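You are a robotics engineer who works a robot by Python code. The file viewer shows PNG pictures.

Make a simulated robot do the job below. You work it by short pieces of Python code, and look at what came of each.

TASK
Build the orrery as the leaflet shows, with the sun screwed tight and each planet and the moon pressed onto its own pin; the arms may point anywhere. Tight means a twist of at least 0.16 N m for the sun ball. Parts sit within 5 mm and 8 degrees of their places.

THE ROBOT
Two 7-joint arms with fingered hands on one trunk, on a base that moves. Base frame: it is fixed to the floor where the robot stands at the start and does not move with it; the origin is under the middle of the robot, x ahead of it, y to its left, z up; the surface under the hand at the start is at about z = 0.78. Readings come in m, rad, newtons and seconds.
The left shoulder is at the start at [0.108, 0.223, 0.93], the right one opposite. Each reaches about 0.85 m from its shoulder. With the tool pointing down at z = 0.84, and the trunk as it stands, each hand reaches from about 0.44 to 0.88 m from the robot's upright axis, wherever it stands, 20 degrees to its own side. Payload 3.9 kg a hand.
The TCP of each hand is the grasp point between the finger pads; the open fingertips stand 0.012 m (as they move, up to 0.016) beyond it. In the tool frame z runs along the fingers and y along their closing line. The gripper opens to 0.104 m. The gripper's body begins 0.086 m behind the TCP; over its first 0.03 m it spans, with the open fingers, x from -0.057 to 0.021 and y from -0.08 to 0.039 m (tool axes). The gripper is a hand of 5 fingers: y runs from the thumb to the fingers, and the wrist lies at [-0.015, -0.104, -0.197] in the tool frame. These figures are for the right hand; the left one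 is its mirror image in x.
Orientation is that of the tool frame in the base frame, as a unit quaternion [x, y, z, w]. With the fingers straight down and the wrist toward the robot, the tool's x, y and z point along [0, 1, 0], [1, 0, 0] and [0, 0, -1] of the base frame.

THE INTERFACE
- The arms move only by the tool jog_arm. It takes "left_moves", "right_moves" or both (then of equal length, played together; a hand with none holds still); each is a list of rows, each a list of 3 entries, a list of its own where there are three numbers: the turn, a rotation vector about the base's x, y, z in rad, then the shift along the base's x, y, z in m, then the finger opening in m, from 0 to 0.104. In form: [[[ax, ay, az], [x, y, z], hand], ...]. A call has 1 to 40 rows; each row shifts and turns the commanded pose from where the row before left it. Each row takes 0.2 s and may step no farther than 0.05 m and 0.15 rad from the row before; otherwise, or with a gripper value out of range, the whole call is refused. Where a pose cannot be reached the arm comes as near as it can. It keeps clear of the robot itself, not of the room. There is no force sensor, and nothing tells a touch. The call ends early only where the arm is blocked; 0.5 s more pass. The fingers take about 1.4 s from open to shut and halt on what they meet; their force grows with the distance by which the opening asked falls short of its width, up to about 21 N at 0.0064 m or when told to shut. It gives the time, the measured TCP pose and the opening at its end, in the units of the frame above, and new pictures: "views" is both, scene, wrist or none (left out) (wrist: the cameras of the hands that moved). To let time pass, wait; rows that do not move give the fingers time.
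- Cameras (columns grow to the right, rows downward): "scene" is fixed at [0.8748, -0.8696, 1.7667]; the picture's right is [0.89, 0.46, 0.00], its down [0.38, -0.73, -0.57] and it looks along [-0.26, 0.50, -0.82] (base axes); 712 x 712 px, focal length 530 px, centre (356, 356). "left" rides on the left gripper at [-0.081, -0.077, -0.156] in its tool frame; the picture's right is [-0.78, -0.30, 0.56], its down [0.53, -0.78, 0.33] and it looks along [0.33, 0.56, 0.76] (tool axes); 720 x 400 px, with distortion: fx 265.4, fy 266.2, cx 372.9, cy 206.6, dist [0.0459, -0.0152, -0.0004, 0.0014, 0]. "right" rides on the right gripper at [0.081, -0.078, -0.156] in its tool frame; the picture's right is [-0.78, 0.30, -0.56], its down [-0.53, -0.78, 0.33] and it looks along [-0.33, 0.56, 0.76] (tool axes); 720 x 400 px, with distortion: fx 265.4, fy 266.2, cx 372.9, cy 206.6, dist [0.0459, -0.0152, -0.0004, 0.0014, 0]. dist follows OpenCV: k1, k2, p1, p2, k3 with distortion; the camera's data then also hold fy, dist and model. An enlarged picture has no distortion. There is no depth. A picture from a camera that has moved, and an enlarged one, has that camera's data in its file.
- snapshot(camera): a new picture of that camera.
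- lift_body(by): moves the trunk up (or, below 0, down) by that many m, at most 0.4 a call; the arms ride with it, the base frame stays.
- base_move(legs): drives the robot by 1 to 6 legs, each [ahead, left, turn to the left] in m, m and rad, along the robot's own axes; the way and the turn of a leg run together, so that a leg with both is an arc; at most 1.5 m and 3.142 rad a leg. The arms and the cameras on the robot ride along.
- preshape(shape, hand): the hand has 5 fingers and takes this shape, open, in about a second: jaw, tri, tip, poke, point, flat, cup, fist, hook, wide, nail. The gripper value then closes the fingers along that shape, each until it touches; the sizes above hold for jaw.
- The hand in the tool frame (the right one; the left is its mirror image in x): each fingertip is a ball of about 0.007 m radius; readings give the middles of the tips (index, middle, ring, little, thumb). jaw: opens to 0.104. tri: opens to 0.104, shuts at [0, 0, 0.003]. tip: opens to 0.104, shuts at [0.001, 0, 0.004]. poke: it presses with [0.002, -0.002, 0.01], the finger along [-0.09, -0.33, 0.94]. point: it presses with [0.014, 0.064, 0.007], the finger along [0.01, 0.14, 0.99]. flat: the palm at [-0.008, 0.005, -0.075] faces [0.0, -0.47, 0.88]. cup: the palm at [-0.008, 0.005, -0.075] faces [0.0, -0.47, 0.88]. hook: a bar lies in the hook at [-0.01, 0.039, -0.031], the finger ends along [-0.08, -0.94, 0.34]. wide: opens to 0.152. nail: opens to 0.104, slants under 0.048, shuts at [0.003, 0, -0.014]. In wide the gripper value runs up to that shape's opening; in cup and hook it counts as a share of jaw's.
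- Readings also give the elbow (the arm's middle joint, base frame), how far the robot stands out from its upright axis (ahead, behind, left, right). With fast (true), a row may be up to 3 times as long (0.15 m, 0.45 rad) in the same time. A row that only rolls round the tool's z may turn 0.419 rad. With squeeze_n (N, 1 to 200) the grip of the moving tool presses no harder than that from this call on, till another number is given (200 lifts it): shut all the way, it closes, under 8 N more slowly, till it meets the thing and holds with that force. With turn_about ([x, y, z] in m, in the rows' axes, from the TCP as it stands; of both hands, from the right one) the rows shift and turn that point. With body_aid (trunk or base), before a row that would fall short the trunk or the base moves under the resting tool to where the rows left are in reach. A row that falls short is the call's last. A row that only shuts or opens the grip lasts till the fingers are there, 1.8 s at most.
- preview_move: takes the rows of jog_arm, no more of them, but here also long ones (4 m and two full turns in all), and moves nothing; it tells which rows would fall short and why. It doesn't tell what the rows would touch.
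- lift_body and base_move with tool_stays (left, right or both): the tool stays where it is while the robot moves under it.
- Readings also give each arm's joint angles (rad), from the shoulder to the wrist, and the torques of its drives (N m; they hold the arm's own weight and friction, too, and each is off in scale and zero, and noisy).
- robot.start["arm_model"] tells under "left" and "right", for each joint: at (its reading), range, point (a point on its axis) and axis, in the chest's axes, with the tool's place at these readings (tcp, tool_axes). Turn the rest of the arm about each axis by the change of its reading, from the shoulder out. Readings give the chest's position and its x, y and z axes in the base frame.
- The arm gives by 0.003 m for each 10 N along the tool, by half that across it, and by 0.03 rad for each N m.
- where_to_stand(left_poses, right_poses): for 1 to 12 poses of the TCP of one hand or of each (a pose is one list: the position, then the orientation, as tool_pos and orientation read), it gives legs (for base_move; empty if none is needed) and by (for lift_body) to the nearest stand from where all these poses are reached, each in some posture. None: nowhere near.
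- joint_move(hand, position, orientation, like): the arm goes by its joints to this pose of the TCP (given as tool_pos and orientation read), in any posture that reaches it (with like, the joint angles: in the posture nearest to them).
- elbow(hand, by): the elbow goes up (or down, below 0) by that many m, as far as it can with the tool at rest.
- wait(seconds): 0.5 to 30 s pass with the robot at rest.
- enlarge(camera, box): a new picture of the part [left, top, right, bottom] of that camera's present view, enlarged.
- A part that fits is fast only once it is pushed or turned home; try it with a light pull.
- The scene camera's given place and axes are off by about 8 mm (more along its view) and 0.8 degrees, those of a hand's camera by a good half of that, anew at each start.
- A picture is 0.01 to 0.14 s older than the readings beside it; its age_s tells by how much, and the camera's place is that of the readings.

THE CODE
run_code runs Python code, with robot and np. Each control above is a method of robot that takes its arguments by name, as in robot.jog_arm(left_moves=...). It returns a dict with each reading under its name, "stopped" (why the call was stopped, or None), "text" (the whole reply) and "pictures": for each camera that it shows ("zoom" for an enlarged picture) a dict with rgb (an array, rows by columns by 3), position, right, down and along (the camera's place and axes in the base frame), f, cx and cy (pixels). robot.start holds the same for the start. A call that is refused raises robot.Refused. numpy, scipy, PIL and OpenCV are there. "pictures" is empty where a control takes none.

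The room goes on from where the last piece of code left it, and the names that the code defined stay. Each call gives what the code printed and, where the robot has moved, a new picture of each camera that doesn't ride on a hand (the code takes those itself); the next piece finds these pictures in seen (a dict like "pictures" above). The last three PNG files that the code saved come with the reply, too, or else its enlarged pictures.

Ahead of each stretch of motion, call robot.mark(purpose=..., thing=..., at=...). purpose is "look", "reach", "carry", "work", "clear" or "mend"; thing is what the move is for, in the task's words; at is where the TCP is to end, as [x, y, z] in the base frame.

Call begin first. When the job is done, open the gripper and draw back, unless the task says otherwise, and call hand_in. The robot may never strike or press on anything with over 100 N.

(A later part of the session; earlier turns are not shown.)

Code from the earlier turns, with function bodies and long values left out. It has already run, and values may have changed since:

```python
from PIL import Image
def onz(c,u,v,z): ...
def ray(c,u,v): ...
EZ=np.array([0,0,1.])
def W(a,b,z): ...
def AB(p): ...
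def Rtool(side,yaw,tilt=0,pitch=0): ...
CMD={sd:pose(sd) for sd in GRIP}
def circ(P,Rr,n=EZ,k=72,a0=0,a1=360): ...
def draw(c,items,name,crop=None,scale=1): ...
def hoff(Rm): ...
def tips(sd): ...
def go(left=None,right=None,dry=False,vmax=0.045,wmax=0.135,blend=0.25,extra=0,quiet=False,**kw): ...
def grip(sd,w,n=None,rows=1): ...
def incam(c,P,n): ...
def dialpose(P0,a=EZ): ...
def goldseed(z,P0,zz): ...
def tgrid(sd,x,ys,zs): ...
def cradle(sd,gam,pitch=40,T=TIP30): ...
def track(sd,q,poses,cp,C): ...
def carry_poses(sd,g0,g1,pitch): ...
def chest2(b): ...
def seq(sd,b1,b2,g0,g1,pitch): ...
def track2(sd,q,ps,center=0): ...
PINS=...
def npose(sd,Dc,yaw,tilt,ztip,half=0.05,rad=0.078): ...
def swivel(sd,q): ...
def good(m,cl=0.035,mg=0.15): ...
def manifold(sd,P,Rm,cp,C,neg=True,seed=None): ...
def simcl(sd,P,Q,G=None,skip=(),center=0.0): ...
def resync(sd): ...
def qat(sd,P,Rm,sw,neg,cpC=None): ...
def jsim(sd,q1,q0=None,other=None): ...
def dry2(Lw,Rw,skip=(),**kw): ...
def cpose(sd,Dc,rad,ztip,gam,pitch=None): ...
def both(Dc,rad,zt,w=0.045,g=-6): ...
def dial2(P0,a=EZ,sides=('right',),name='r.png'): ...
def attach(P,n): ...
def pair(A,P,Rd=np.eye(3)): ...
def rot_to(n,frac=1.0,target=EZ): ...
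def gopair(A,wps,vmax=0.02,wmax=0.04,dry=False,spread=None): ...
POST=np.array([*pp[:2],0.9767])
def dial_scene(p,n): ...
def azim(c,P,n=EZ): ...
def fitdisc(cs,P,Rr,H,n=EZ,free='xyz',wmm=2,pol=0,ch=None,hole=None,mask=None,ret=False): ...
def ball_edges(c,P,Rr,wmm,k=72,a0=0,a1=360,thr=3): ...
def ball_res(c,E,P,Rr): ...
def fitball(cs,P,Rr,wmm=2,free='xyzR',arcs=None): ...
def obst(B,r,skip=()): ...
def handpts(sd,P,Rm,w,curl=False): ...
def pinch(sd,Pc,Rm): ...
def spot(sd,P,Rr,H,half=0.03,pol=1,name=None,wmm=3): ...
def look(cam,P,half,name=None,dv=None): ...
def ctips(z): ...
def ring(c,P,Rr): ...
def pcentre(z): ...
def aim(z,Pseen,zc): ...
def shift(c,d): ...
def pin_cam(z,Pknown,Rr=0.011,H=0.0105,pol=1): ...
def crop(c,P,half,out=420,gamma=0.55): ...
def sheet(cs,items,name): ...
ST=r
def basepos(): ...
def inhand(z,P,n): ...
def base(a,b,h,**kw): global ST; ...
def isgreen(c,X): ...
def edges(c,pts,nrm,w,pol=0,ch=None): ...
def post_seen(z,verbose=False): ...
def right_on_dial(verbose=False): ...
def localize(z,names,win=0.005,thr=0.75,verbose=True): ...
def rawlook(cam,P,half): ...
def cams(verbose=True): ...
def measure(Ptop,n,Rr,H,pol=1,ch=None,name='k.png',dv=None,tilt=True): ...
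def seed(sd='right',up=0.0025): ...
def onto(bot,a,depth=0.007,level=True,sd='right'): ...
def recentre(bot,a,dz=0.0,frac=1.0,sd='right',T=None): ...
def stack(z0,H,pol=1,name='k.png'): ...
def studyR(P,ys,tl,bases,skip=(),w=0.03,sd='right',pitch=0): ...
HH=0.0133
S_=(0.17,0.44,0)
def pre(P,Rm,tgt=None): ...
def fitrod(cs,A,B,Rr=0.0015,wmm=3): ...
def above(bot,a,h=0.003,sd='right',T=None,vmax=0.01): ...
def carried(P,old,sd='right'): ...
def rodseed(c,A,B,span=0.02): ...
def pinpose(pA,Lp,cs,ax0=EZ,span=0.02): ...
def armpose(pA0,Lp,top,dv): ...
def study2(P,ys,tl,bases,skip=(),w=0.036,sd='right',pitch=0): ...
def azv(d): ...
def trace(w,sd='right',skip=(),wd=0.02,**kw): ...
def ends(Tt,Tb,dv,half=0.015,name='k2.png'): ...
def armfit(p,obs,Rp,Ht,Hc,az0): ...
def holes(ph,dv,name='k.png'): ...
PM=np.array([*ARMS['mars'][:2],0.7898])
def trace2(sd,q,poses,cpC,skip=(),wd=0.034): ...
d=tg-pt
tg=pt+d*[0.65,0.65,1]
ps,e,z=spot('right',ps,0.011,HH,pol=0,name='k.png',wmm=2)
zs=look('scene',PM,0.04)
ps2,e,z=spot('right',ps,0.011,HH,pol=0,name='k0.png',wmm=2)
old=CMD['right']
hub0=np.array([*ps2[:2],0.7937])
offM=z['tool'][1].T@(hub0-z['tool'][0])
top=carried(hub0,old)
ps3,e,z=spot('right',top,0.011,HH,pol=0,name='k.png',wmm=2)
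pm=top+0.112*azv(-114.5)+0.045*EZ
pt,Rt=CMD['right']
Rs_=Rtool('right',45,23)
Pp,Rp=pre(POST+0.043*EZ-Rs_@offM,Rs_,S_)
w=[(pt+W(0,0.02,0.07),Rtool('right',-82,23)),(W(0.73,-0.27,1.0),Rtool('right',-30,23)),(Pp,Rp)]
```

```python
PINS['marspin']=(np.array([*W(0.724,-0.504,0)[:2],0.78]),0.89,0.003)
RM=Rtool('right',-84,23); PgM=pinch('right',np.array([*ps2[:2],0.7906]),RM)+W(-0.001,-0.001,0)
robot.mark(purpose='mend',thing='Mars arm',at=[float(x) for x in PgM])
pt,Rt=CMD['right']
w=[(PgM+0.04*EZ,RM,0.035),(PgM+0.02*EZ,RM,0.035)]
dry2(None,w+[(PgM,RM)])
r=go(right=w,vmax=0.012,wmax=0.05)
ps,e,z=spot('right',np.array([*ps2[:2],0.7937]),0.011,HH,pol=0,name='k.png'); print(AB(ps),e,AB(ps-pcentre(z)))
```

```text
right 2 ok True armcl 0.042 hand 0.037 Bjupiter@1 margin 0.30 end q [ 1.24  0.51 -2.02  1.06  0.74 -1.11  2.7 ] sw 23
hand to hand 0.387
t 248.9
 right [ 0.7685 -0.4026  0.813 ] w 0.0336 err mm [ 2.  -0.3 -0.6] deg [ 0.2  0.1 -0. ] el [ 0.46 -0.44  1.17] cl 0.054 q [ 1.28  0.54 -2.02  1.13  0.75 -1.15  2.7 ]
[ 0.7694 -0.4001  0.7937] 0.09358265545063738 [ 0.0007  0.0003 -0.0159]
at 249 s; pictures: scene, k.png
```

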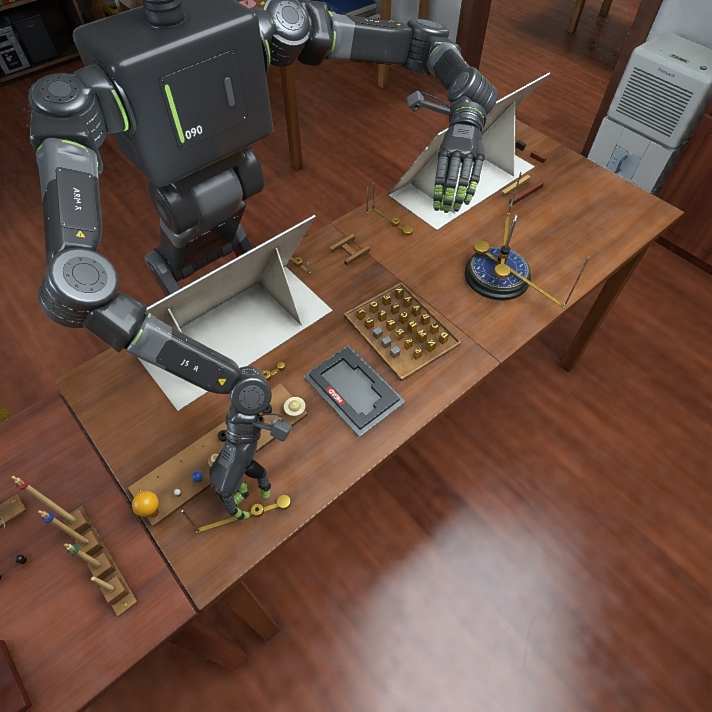

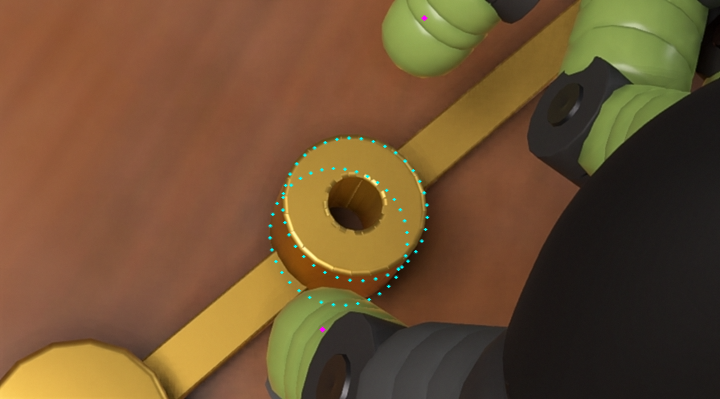

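```python
tg=aim(z,ps,0.7906); pt,Rt=CMD['right']; d=tg-pt; tg=pt+d*[0.65,0.65,1]; print(AB(d))
r=go(right=[(tg+0.008*EZ,Rt,0.033),(tg,Rt,0.031)],vmax=0.009,blend=0)
ps,e,z=spot('right',ps,0.011,HH,pol=0,name='k0.png',wmm=2); print(AB(ps),e,AB(ps-pcentre(z)),AB(pcentre(z)))
if np.linalg.norm((ps-pcentre(z))[:2])<0.0016:
    grip('right',0.0,16)
    T_=np.array(ST['right_fingertips'])[[0,4]]; print(T_.round(4),'sep %.4f'%np.linalg.norm(T_[0]-T_[1]), tips('right')[[0,4],2])
    ps2,e,z=spot('right',ps,0.011,HH,pol=0,name='k.png',wmm=2); print(AB(ps2),e,AB(ps2-pcentre(z)),AB(pcentre(z)))
    zs=look('scene',PM,0.04); sheet([crop(zs,PM,0.04)],[circ(np.array([*PM[:2],0.7937]),0.011,k=24)]+list(tips('right')[[0,4]]),'k2.png')
```

```text
[ 0.0007  0.0003 -0.0196]
t 249.9
 right [ 0.7676 -0.4023  0.7938] w 0.0318 err mm [ 0.1 -0.1 -0. ] deg [ 0.2  0.1 -0. ] el [ 0.46 -0.43  1.16] cl 0.041 q [ 1.23  0.51 -2.01  1.07  0.74 -1.11  2.7 ]
[ 0.7691 -0.402   0.7937] 0.1051115216596796 [ 0.0012 -0.0004  0.0042] [ 0.7679 -0.4016  0.7895]
t 251.4
 right [ 0.7674 -0.4022  0.7939] w 0.0144 err mm [-0.   0.   0.1] deg [ 0.2  0.1 -0. ] el [ 0.46 -0.43  1.16] cl 0.041 q [ 1.23  0.51 -2.02  1.07  0.74 -1.11  2.7 ]
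[[-0.0004  0.0131  0.0037]
 [ 0.0001 -0.0171  0.0033]] sep 0.0302 [0.7903 0.791 ]
[ 0.7688 -0.4038  0.7937] 0.16983954726911865 [ 0.0014 -0.0022  0.0042] [ 0.7673 -0.4016  0.7895]
at 251 s; pictures: scene, k0.png, k.png, k2.png
```

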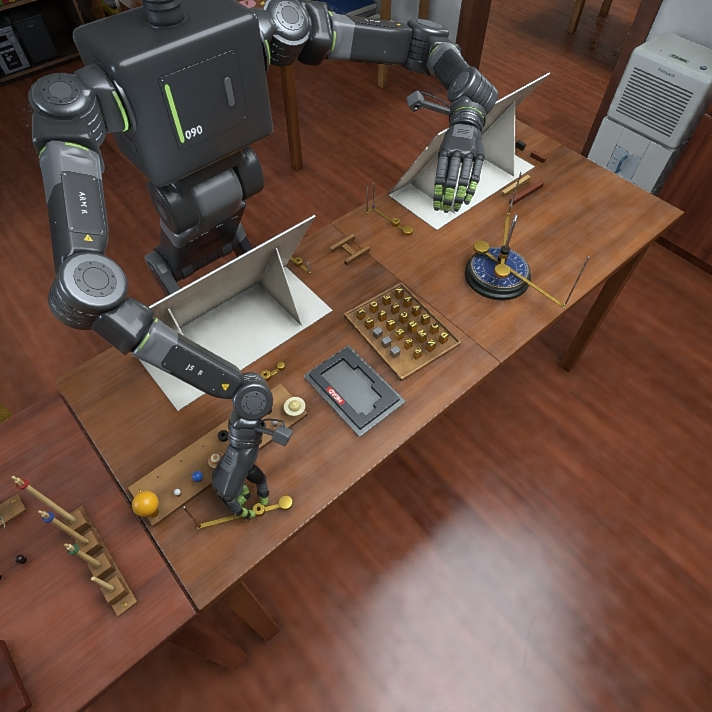

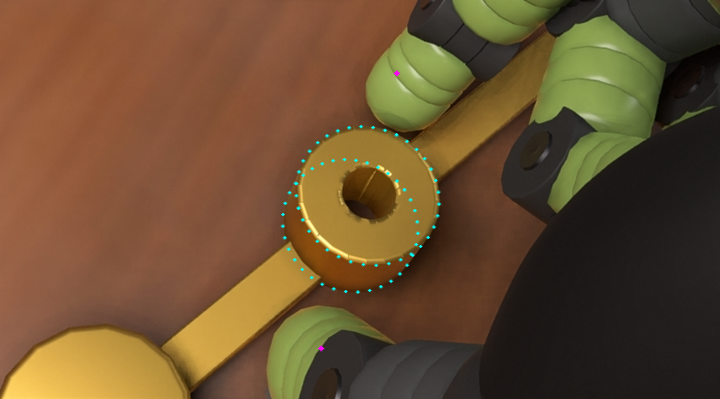

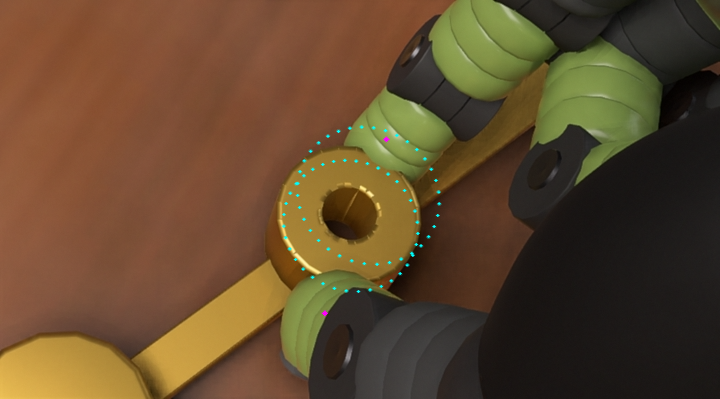

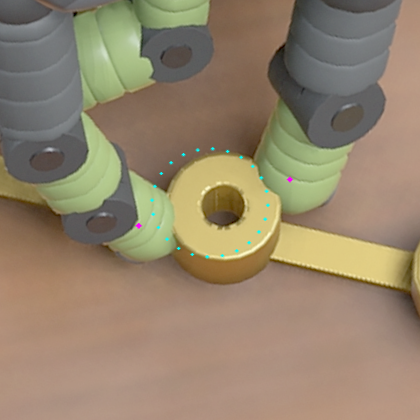

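```python
def hubintool(z,u,v,dist=None):
    o,d=ray(z,u,v); Rt=z['tool'][1]; return Rt.T@(o-z['tool'][0]),Rt.T@d
def toolcrop(half=0.025,out=420):
    zz=look('right',CMD['right'][0],0.03); return crop(zz,zz['tool'][0]+zz['tool'][1]@np.array([0.002,0,0]),half,out)
ca=toolcrop()
hub0=onz(z,350,213,0.7937); offM=z['tool'][1].T@(hub0-z['tool'][0]); print(offM)
robot.mark(purpose='carry',thing='Mars arm',at=[float(x) for x in POST+0.02*EZ])
old=CMD['right']; pt,Rt=old
r=go(right=[(pt+0.012*EZ,Rt)],vmax=0.005,blend=0)
T_=np.array(ST['right_fingertips'])[[0,4]]; print(T_.round(4),'sep %.4f'%np.linalg.norm(T_[0]-T_[1]))
cb=toolcrop(); zs=look('scene',PM,0.13)
sheet([ca,cb],[],'k.png'); sheet([crop(zs,PM+W(-0.02,-0.03,0.03),0.1,600)],[],'k2.png')
```

```text
[ 0.0049 -0.0018  0.0005]
t 252.7
 right [ 0.767  -0.4033  0.805 ] w 0.0150 err mm [-0.5 -1.1 -0.8] deg [0.1 0.1 0.2] el [ 0.46 -0.43  1.17] cl 0.051 q [ 1.27  0.52 -2.04  1.1   0.75 -1.13  2.7 ]
[[ 0.0014  0.0144  0.0038]
 [ 0.0001 -0.0171  0.0033]] sep 0.0315
at 253 s; pictures: scene, k.png, k2.png
```

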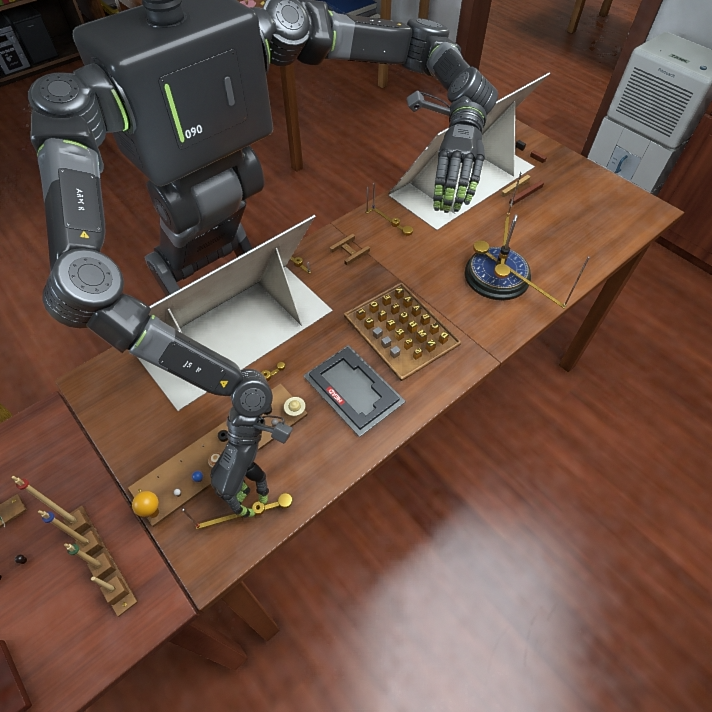

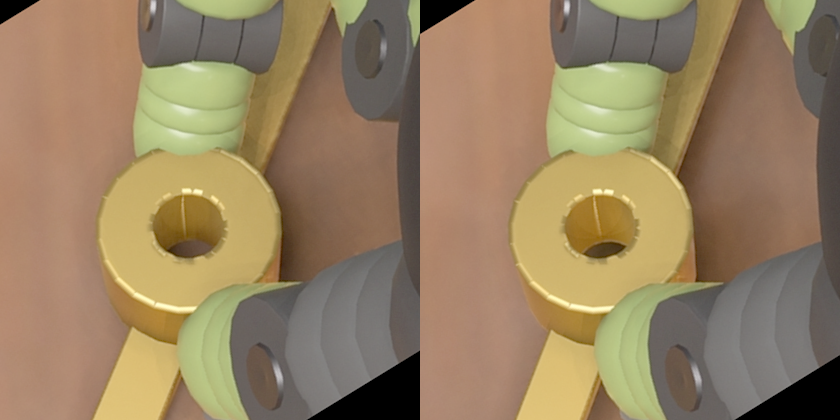

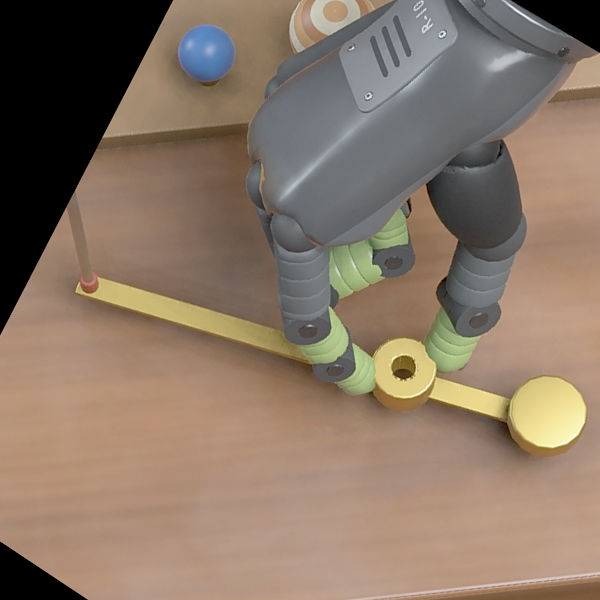

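```python
r=robot.wait(seconds=2.0); ST=r
T_=np.array(ST['right_fingertips'])[[0,4]]; print(T_.round(4),'sep %.4f'%np.linalg.norm(T_[0]-T_[1]),r['right_width'])
cc_=toolcrop(); sheet([cb,cc_],[],'k.png')
pm=W(0.722,-0.50,0.85); zs=look('scene',pm,0.13); zr=look('right',pm,0.12)
cP=[crop(zs,pm,0.08),crop(zr,pm,0.08)]; sheet(cP,[],'k2.png')
```

```text
[[ 0.0014  0.013   0.0044]
 [ 0.0038 -0.014   0.0016]] sep 0.0273 0.0136
at 255 s; pictures: scene, k.png, k2.png
```

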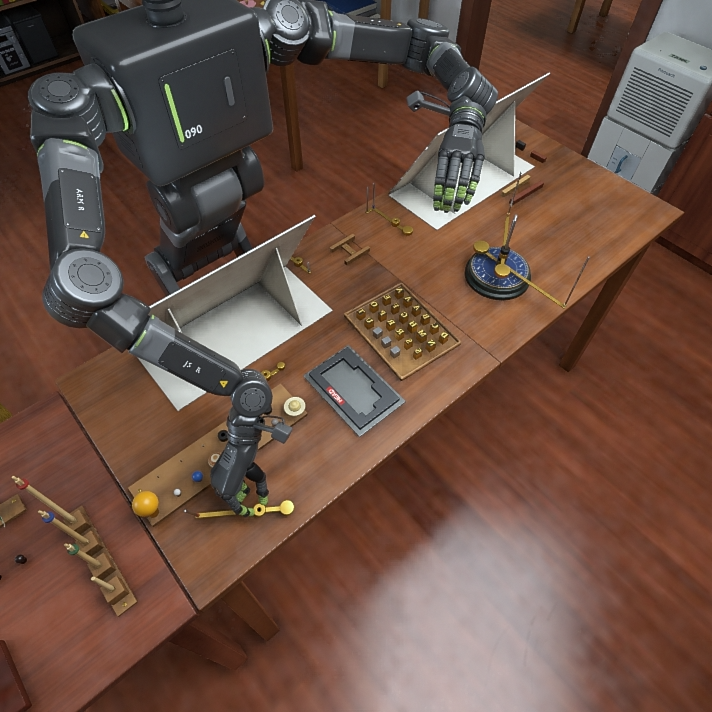

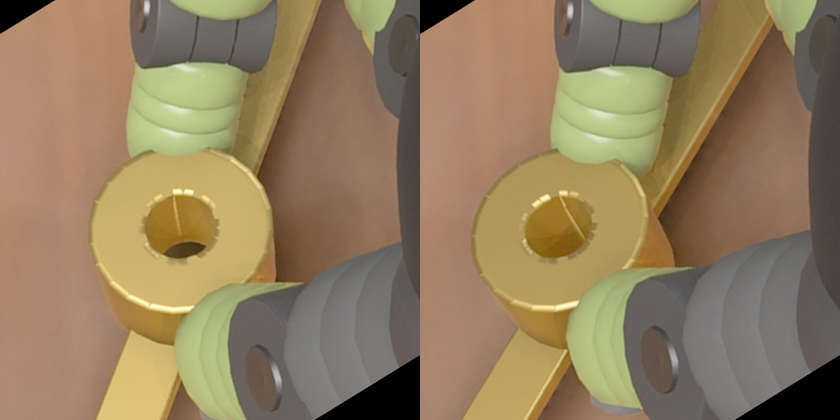

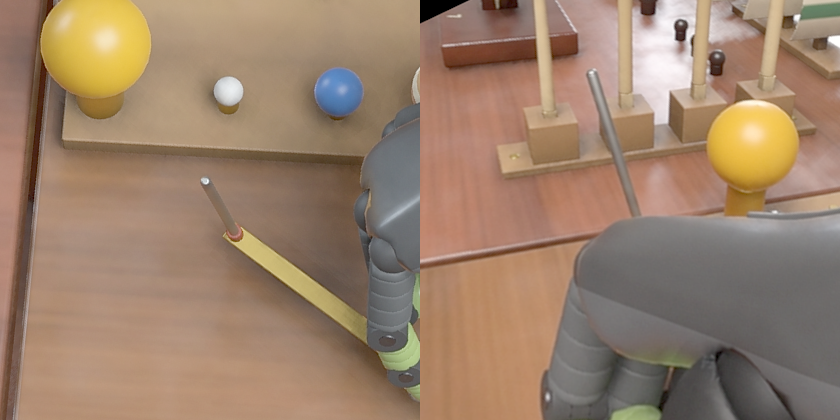

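```python
pt,Rt=CMD['right']
robot.mark(purpose='mend',thing='Mars arm',at=[float(x) for x in pt-0.0115*EZ])
r=go(right=[(pt-0.0115*EZ,Rt)],vmax=0.004,blend=0)
cd=toolcrop()
grip('right',0.036)
ce=toolcrop(); sheet([cd,ce],[],'k.png')
zs=look('scene',PM,0.13); sheet([crop(zs,PM+W(-0.02,-0.03,0.03),0.1,600)],[],'k2.png')
```

```text
t 255.8
 right [ 0.7675 -0.4032  0.7942] w 0.0137 err mm [ 0.  -1.  -0.1] deg [0.3 0.  0.2] el [ 0.46 -0.43  1.16] cl 0.044 q [ 1.24  0.51 -2.03  1.07  0.74 -1.11  2.7 ]
t 257.5
 right [ 0.767  -0.4023  0.7932] w 0.0379 err mm [-0.5 -0.  -1.1] deg [0.2 0.2 0.1] el [ 0.46 -0.43  1.16] cl 0.044 q [ 1.24  0.51 -2.03  1.06  0.74 -1.1   2.7 ]
at 258 s; pictures: scene, k.png, k2.png
```

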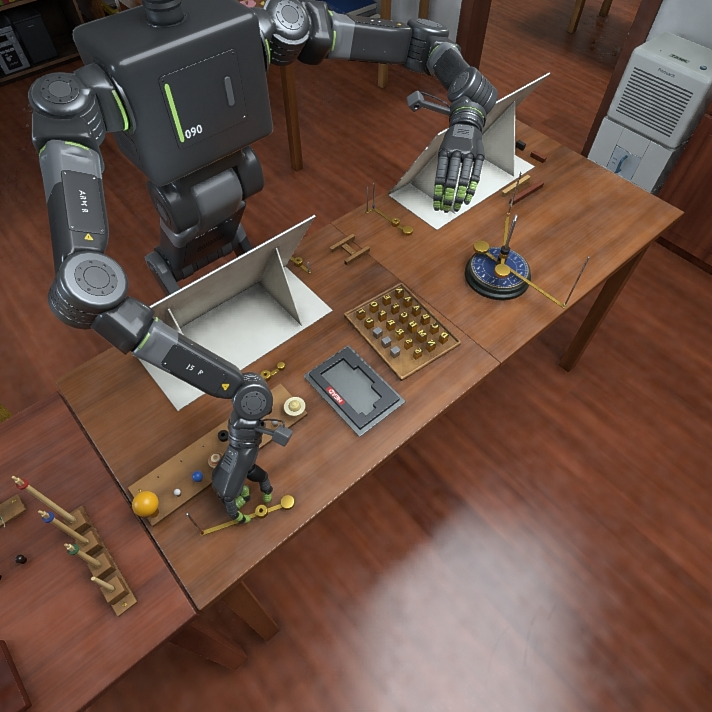

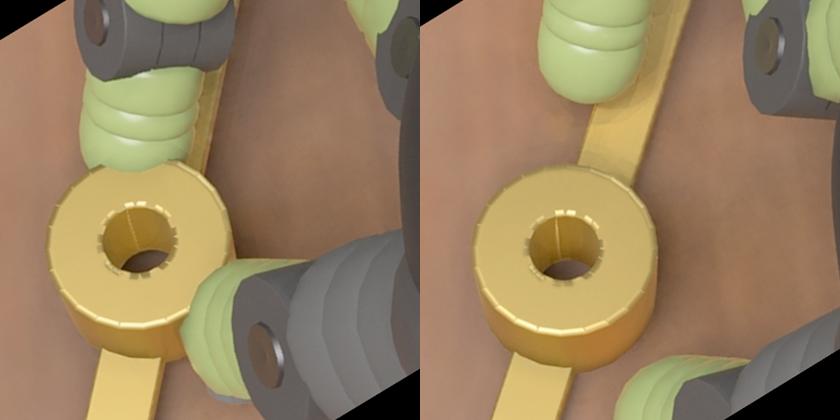

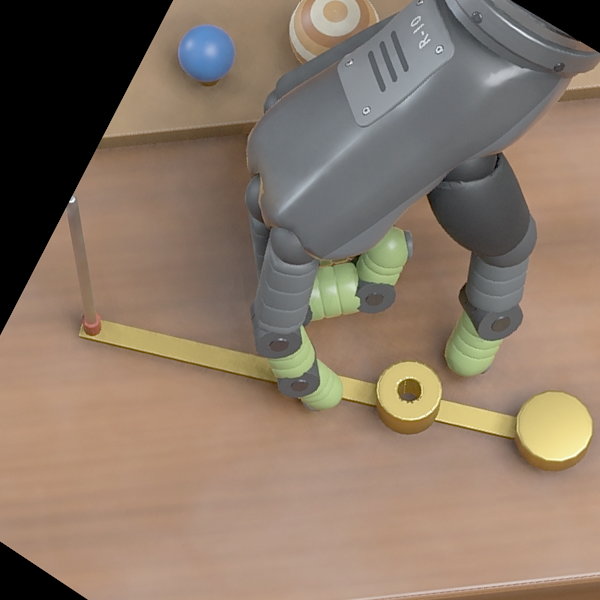

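```python
cS=crop(zs,PM+W(-0.02,-0.03,0.03),0.1,600)
hs=onz(cS,408.5,390,0.7937); pb=onz(cS,92,328,0.7835); d=AB(pb-hs); azb=np.degrees(np.arctan2(d[1],d[0])); print(AB(hs),azb,np.hypot(*d[:2]))
PINS['marspin']=(np.array([*pb[:2],0.78]),0.89,0.003)
def hubspot(P,name='k.png'):
    z=look('right',P,0.03); p,_,_,_,e=fitdisc(z,P,0.011,HH,free='xy',wmm=2.5,pol=0); p,_,_,_,e=fitdisc(z,p,0.011,HH,free='xy',wmm=1.2,pol=0,hole=0.0043)
    draw(z,[circ(p,0.011,k=36),circ(p,0.0043,k=16)]+list(ctips(z)[[0,4]]),name)
    hx,hy=hoff(z['tool'][1]); d=p-pcentre(z); print('hub',AB(p),'off x %.2f y %.2f z %.2f mm res %.2f'%(d@hx*1000,d@hy*1000,d[2]*1000,e),'tips z',ctips(z)[[0,4],2].round(4)); return p,z
ps,z=hubspot(hs,'k0.png')
RM=Rtool('right',azb+26,23); pt,Rt=CMD['right']; hx,hy=hoff(RM); print(azb+26)
pc=pcentre(z); d=ps-pc; d[2]=0
tg=pt+d+0.0005*hx+(Rt-RM)@np.array([0,0,0.0033])+0.0003*EZ
r=go(right=[(pt+0.5*(tg-pt)+0.001*EZ,Rt,0.036),(tg,RM,0.033)],vmax=0.004,blend=0)
ps,z=hubspot(ps)
```

```text
[ 0.7764 -0.3974  0.7937] -111.18512841781181 0.11166340538003688
hub [ 0.7755 -0.3968  0.7937] off x 8.22 y -3.28 z 3.13 mm res 0.11 tips z [0.7891 0.7913]
-85.18512841781181
t 258.8
 right [ 0.7751 -0.3985  0.7938] w 0.0307 err mm [-0.7 -0.6 -0.8] deg [ 0.  -0.1 -0.1] el [ 0.47 -0.42  1.16] cl 0.045 q [ 1.23  0.47 -2.02  1.01  0.76 -1.12  2.69]
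hub [ 0.7758 -0.3952  0.7937] off x 0.38 y -0.31 z 4.31 mm res 0.10 tips z [0.7886 0.789 ]
at 259 s; pictures: scene, k0.png, k.png
```

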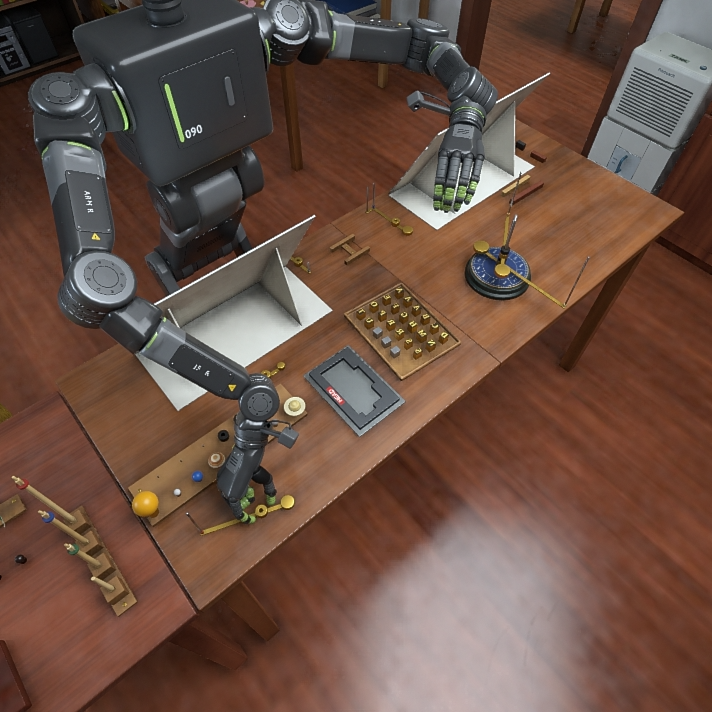

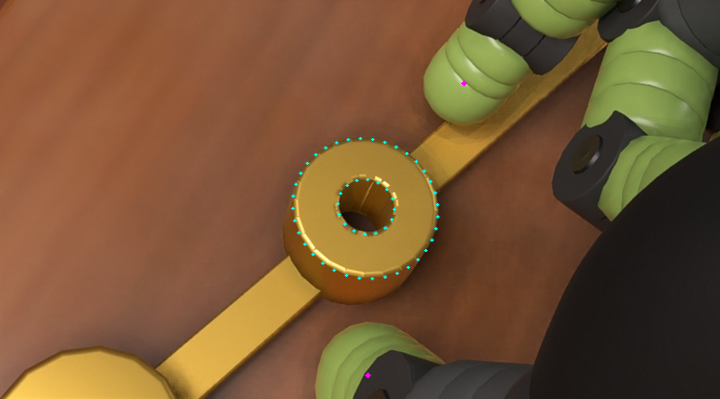

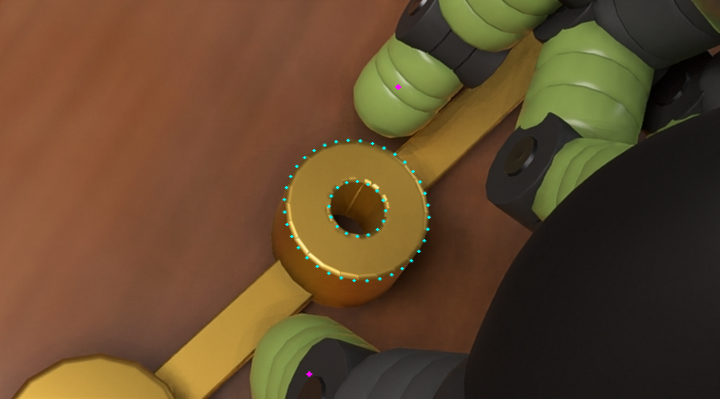

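```python
pt,Rt=CMD['right']
r=go(right=[(pt+0.0007*hx,Rt,0.027)],vmax=0.004,blend=0)
ps,z=hubspot(ps,'k0.png')
grip('right',0.0,16)
T_=np.array(ST['right_fingertips'])[[0,4]]; print(T_.round(4),'sep %.4f'%np.linalg.norm(T_[0]-T_[1]))
ps2,z=hubspot(ps); ca=toolcrop()
zs=look('scene',ps2,0.04); sheet([crop(zs,ps2,0.04),ca],[],'k2.png')
```

```text
t 259.7
 right [ 0.7762 -0.3972  0.7964] w 0.0249 err mm [-0.3  0.7  1.8] deg [0.1 0.  0.1] el [ 0.47 -0.42  1.16] cl 0.045 q [ 1.23  0.47 -2.01  1.    0.76 -1.12  2.69]
hub [ 0.7757 -0.3961  0.7937] off x -0.49 y -1.44 z 3.34 mm res 0.10 tips z [0.789  0.7901]
t 261.0
 right [ 0.7763 -0.3973  0.796 ] w 0.0178 err mm [-0.2  0.6  1.4] deg [0.1 0.  0.1] el [ 0.47 -0.42  1.16] cl 0.045 q [ 1.23  0.47 -2.01  1.    0.76 -1.12  2.69]
[[ 0.0013  0.0146  0.0049]
 [-0.0015 -0.0143  0.0034]] sep 0.0291
hub [ 0.7762 -0.3972  0.7937] off x -0.27 y -0.36 z 3.67 mm res 0.07 tips z [0.7889 0.7891]
at 261 s; pictures: scene, k0.png, k.png, k2.png
```

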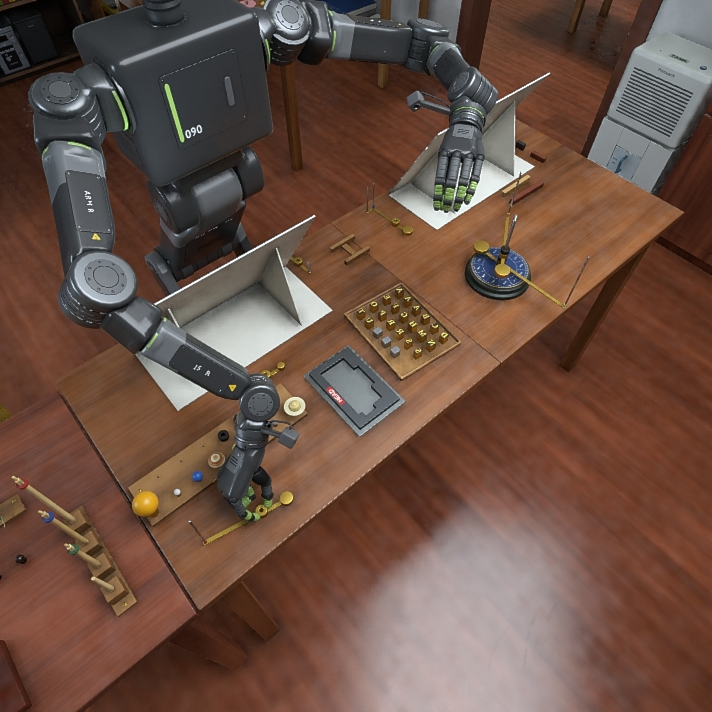

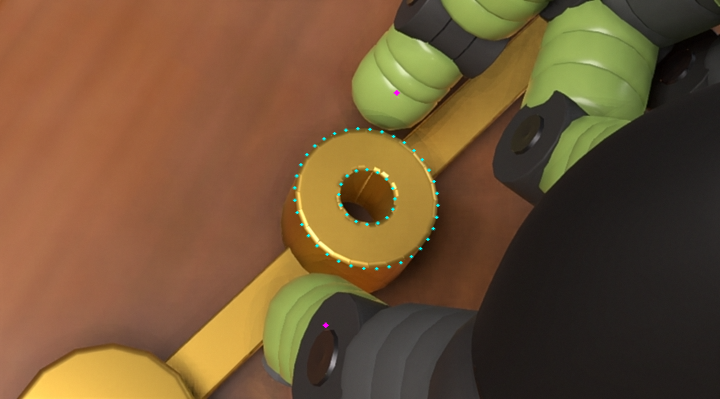

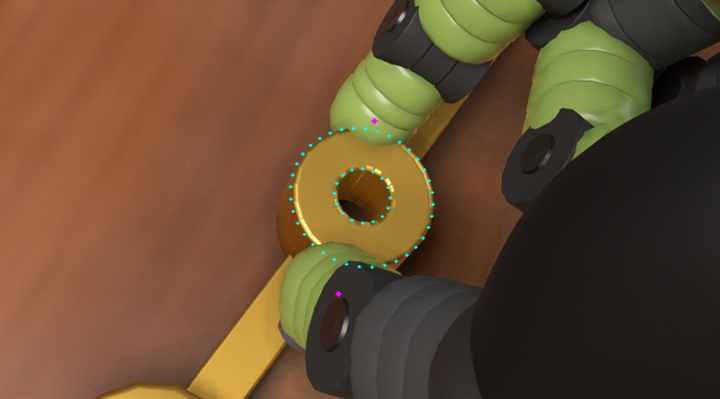

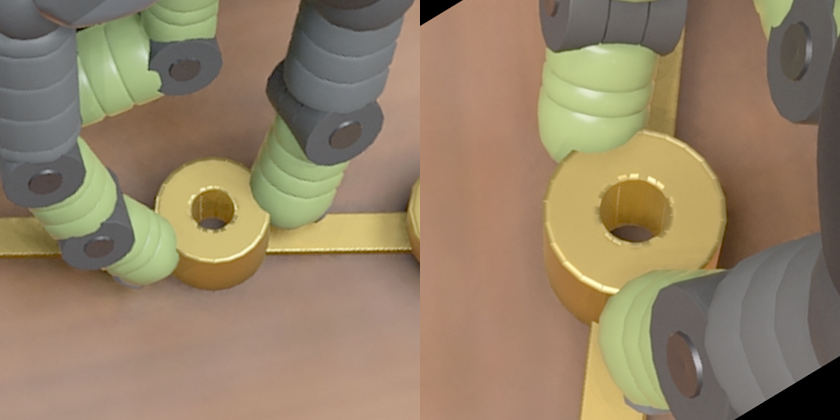

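```python
offM=z['tool'][1].T@(ps2-z['tool'][0]); print(offM)
robot.mark(purpose='carry',thing='Mars arm',at=[float(x) for x in POST+0.02*EZ])
old=CMD['right']; pt,Rt=old
r=go(right=[(pt+0.025*EZ,Rt)],vmax=0.004,blend=0)
T_=np.array(ST['right_fingertips'])[[0,4]]; print(T_.round(4),'sep %.4f'%np.linalg.norm(T_[0]-T_[1]))
cb=toolcrop(); sheet([ca,cb],[],'k.png')
pm=carried(ps2,old)+0.112*azv(-100)+0.045*EZ; zs=look('scene',pm,0.13); zr=look('right',pm,0.12)
cP=[crop(zs,pm,0.08),crop(zr,pm,0.08)]; sheet(cP,[pm+np.linspace(-0.055,0.052,6)[:,None]*EZ],'k2.png')
```

```text
[ 0.0018 -0.0004 -0.0002]
t 262.8
 right [ 0.7753 -0.3965  0.8194] w 0.0171 err mm [-1.2  1.4 -0.2] deg [0.1 0.  0.1] el [ 0.46 -0.43  1.17] cl 0.059 q [ 1.28  0.51 -2.    1.09  0.76 -1.17  2.68]
[[ 0.0013  0.0146  0.0049]
 [ 0.0015 -0.0147  0.0033]] sep 0.0293
at 263 s; pictures: scene, k.png, k2.png
```

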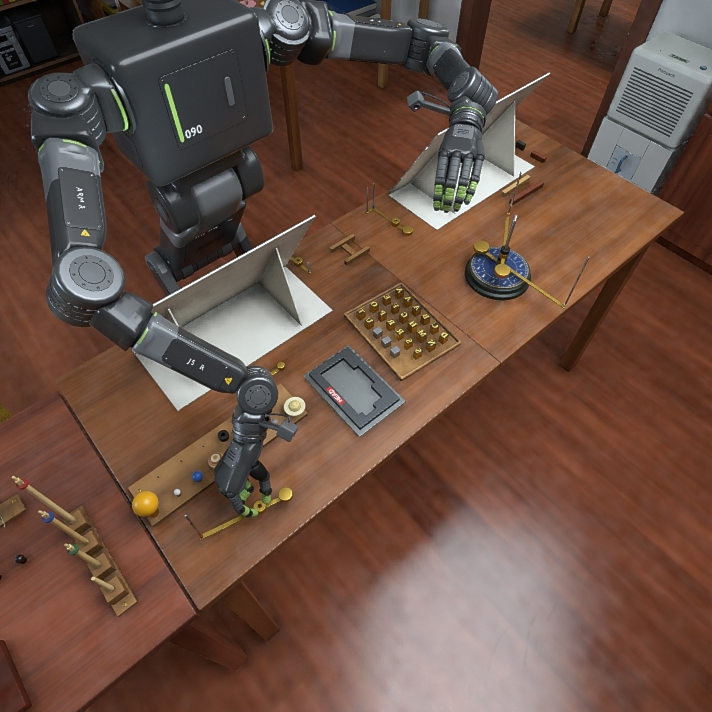

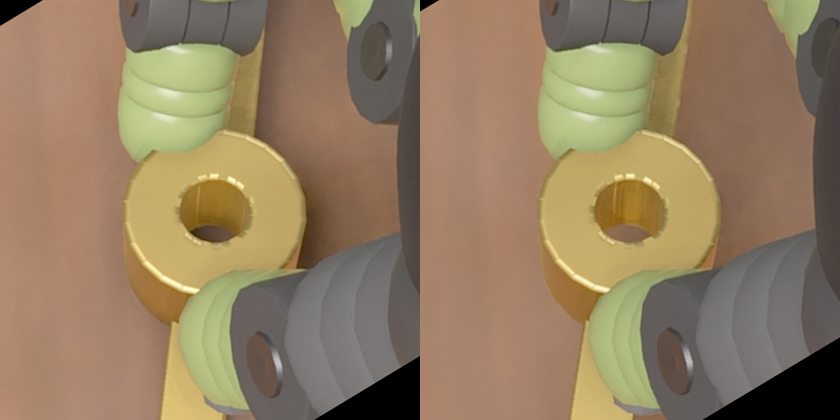

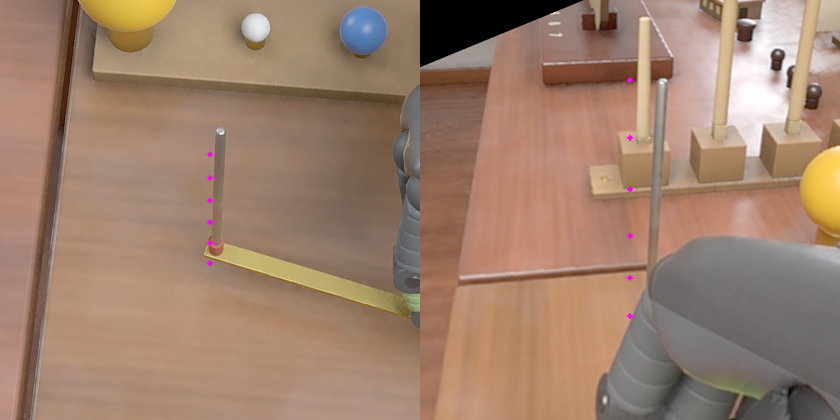

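```python
PINS.pop('marspin',None)
def pintool():
    zz=look('right',CMD['right'][0]+CMD['right'][1]@PT,0.06); return crop(zz,zz['tool'][0]+zz['tool'][1]@PT,0.04)
PT=CMD['right'][1].T@(pm+0.04*EZ-CMD['right'][0]); pa=pintool()
pt,Rt=CMD['right']
r=go(right=[(pt+W(0,0.004,0.04),Rt),(pt+W(-0.005,0.03,0.1),Rtool('right',-70,23))],vmax=0.022,wmax=0.07)
cc_=toolcrop(); pb_=pintool(); sheet([cb,cc_],[],'k.png'); sheet([pa,pb_],[],'k2.png')
```

```text
t 264.7
 right [ 0.7722 -0.3674  0.9201] w 0.0002 err mm [0.7 0.6 0.5] deg [ 0.1 -0.3 -0. ] el [ 0.45 -0.48  1.24] cl 0.109 q [ 1.52  0.68 -2.03  1.48  0.75 -1.2   2.52]
at 265 s; pictures: scene, k.png, k2.png
```

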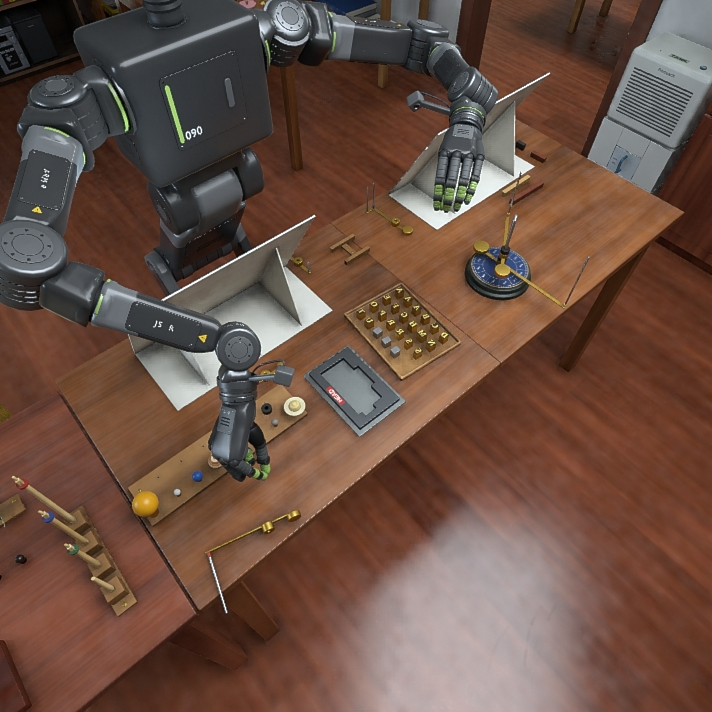

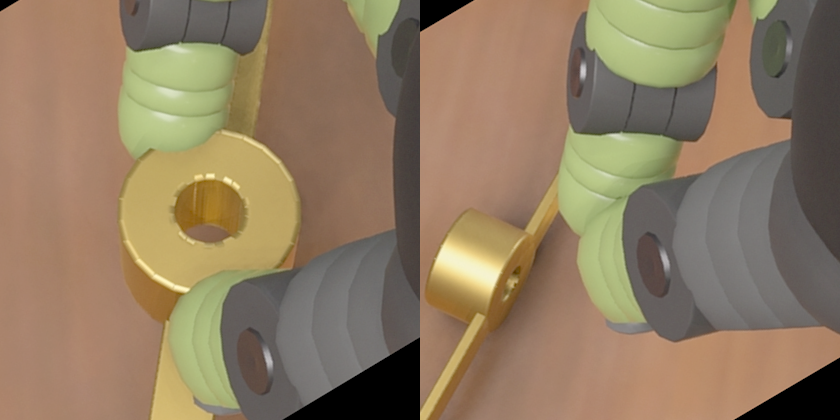

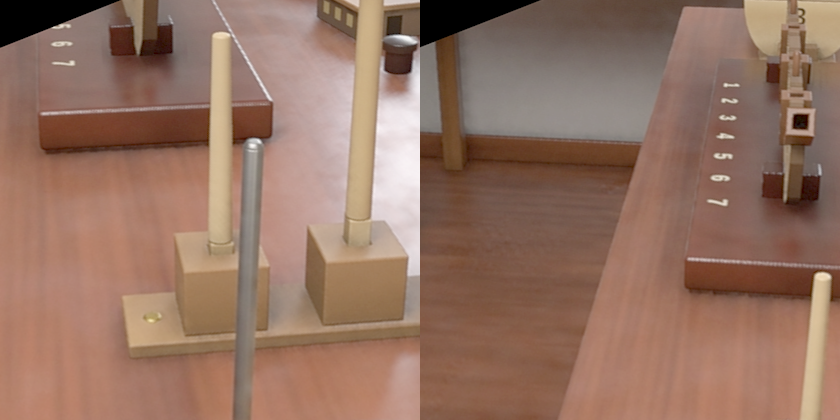

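```python
Pq=W(0.80,-0.43,0.79)
zs=look('scene',Pq,0.13); zr=look('right',Pq,0.15)
cS=crop(zs,Pq,0.11,700); cR=crop(zr,Pq,0.13,700)
sheet([cS,cR],[],'k.png')
zb=look('scene',W(0.64,-0.38,0.8),0.22); Image.fromarray(zb['rgb']).save('k2.png')
```

```text
at 265 s; pictures: k.png, k2.png
```

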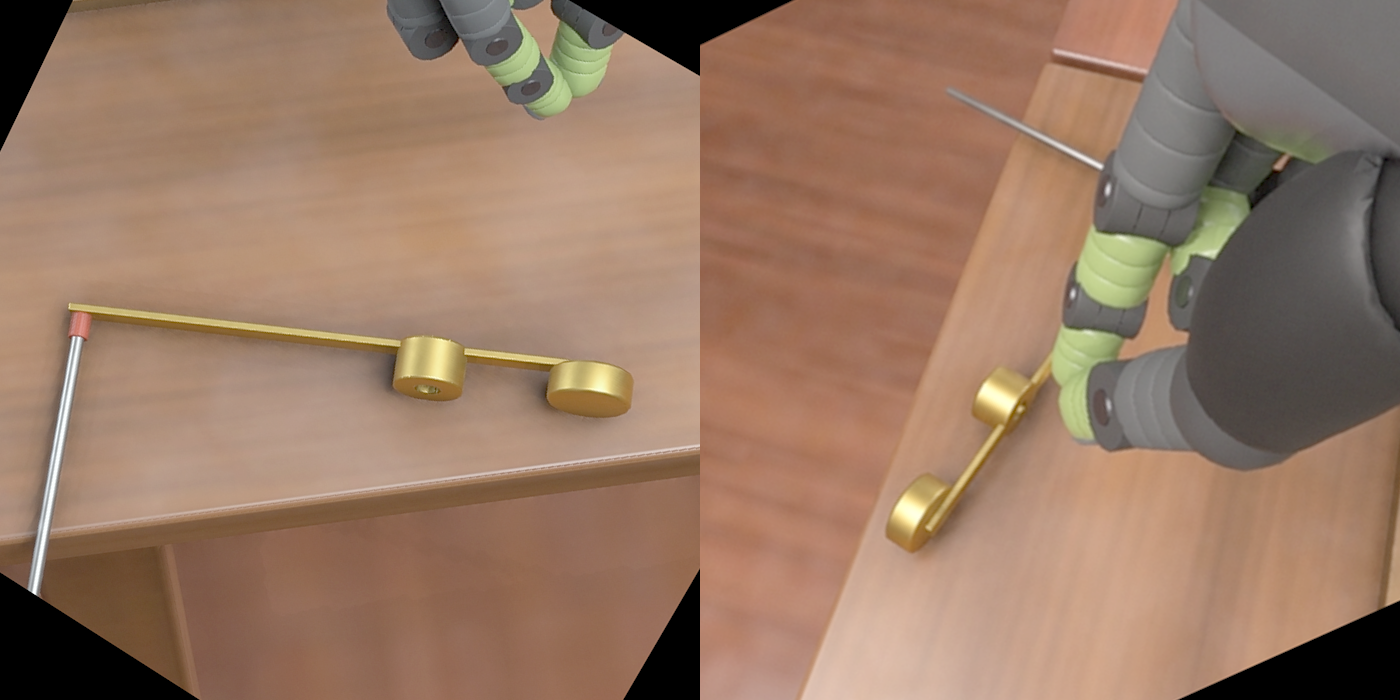

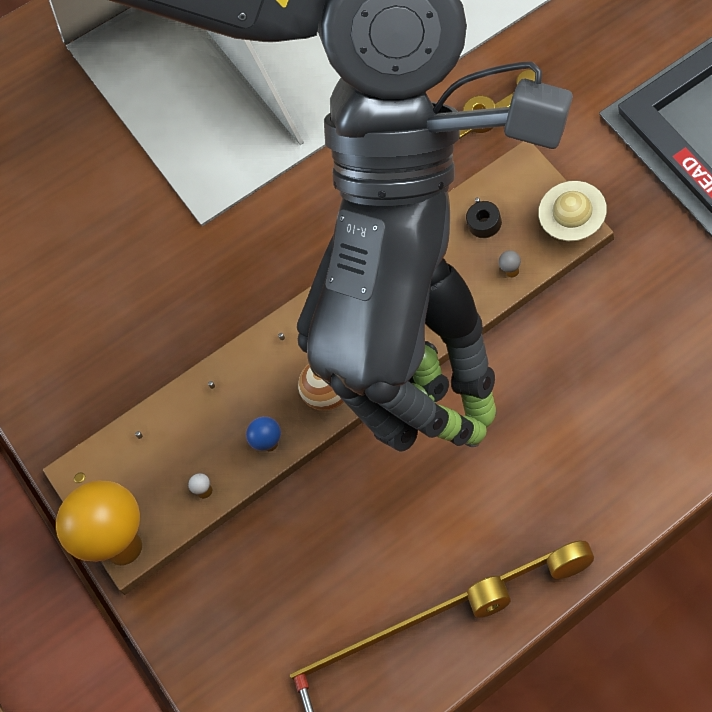

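```python
hb=onz(cR,321,408,0.7915); ht=onz(cS,429,389,0.7915); print(AB(hb),AB(ht),np.linalg.norm(ht-hb))
pb=onz(cS,82,311,0.787); print('bar end',AB(pb))
tipg=onz(cR,248,91,0.787); print('tip guess',AB(tipg))
z1=look('scene',tipg,0.03); z2=look('right',tipg,0.03); z3=look('scene',hb+W(0.01,0.025,0),0.05); z4=look('right',hb+W(0.01,0.025,0),0.05); z5=look('scene',pb,0.03)
c1,c2,c3,c4,c5=crop(z1,tipg,0.02,300),crop(z2,tipg,0.02,300),crop(z3,hb+W(0.01,0.025,0),0.05,600),crop(z4,hb+W(0.01,0.025,0),0.05,600),crop(z5,pb,0.02,300)
sheet([c1,c2,c5],[],'k.png'); sheet([c3,c4],[],'k2.png')
print('edge',AB(onz(cS,20,535,0.7805)),AB(onz(cS,690,448,0.7805)))
```

```text
[ 0.8034 -0.4041  0.7915] [ 0.8172 -0.4075  0.7915] 0.014191696178582116
bar end [ 0.7735 -0.5116  0.787 ]
tip guess [ 0.8766 -0.5403  0.787 ]
edge [ 0.8417 -0.5401  0.7805] [ 0.8452 -0.3287  0.7805]
at 265 s; pictures: k.png, k2.png
```

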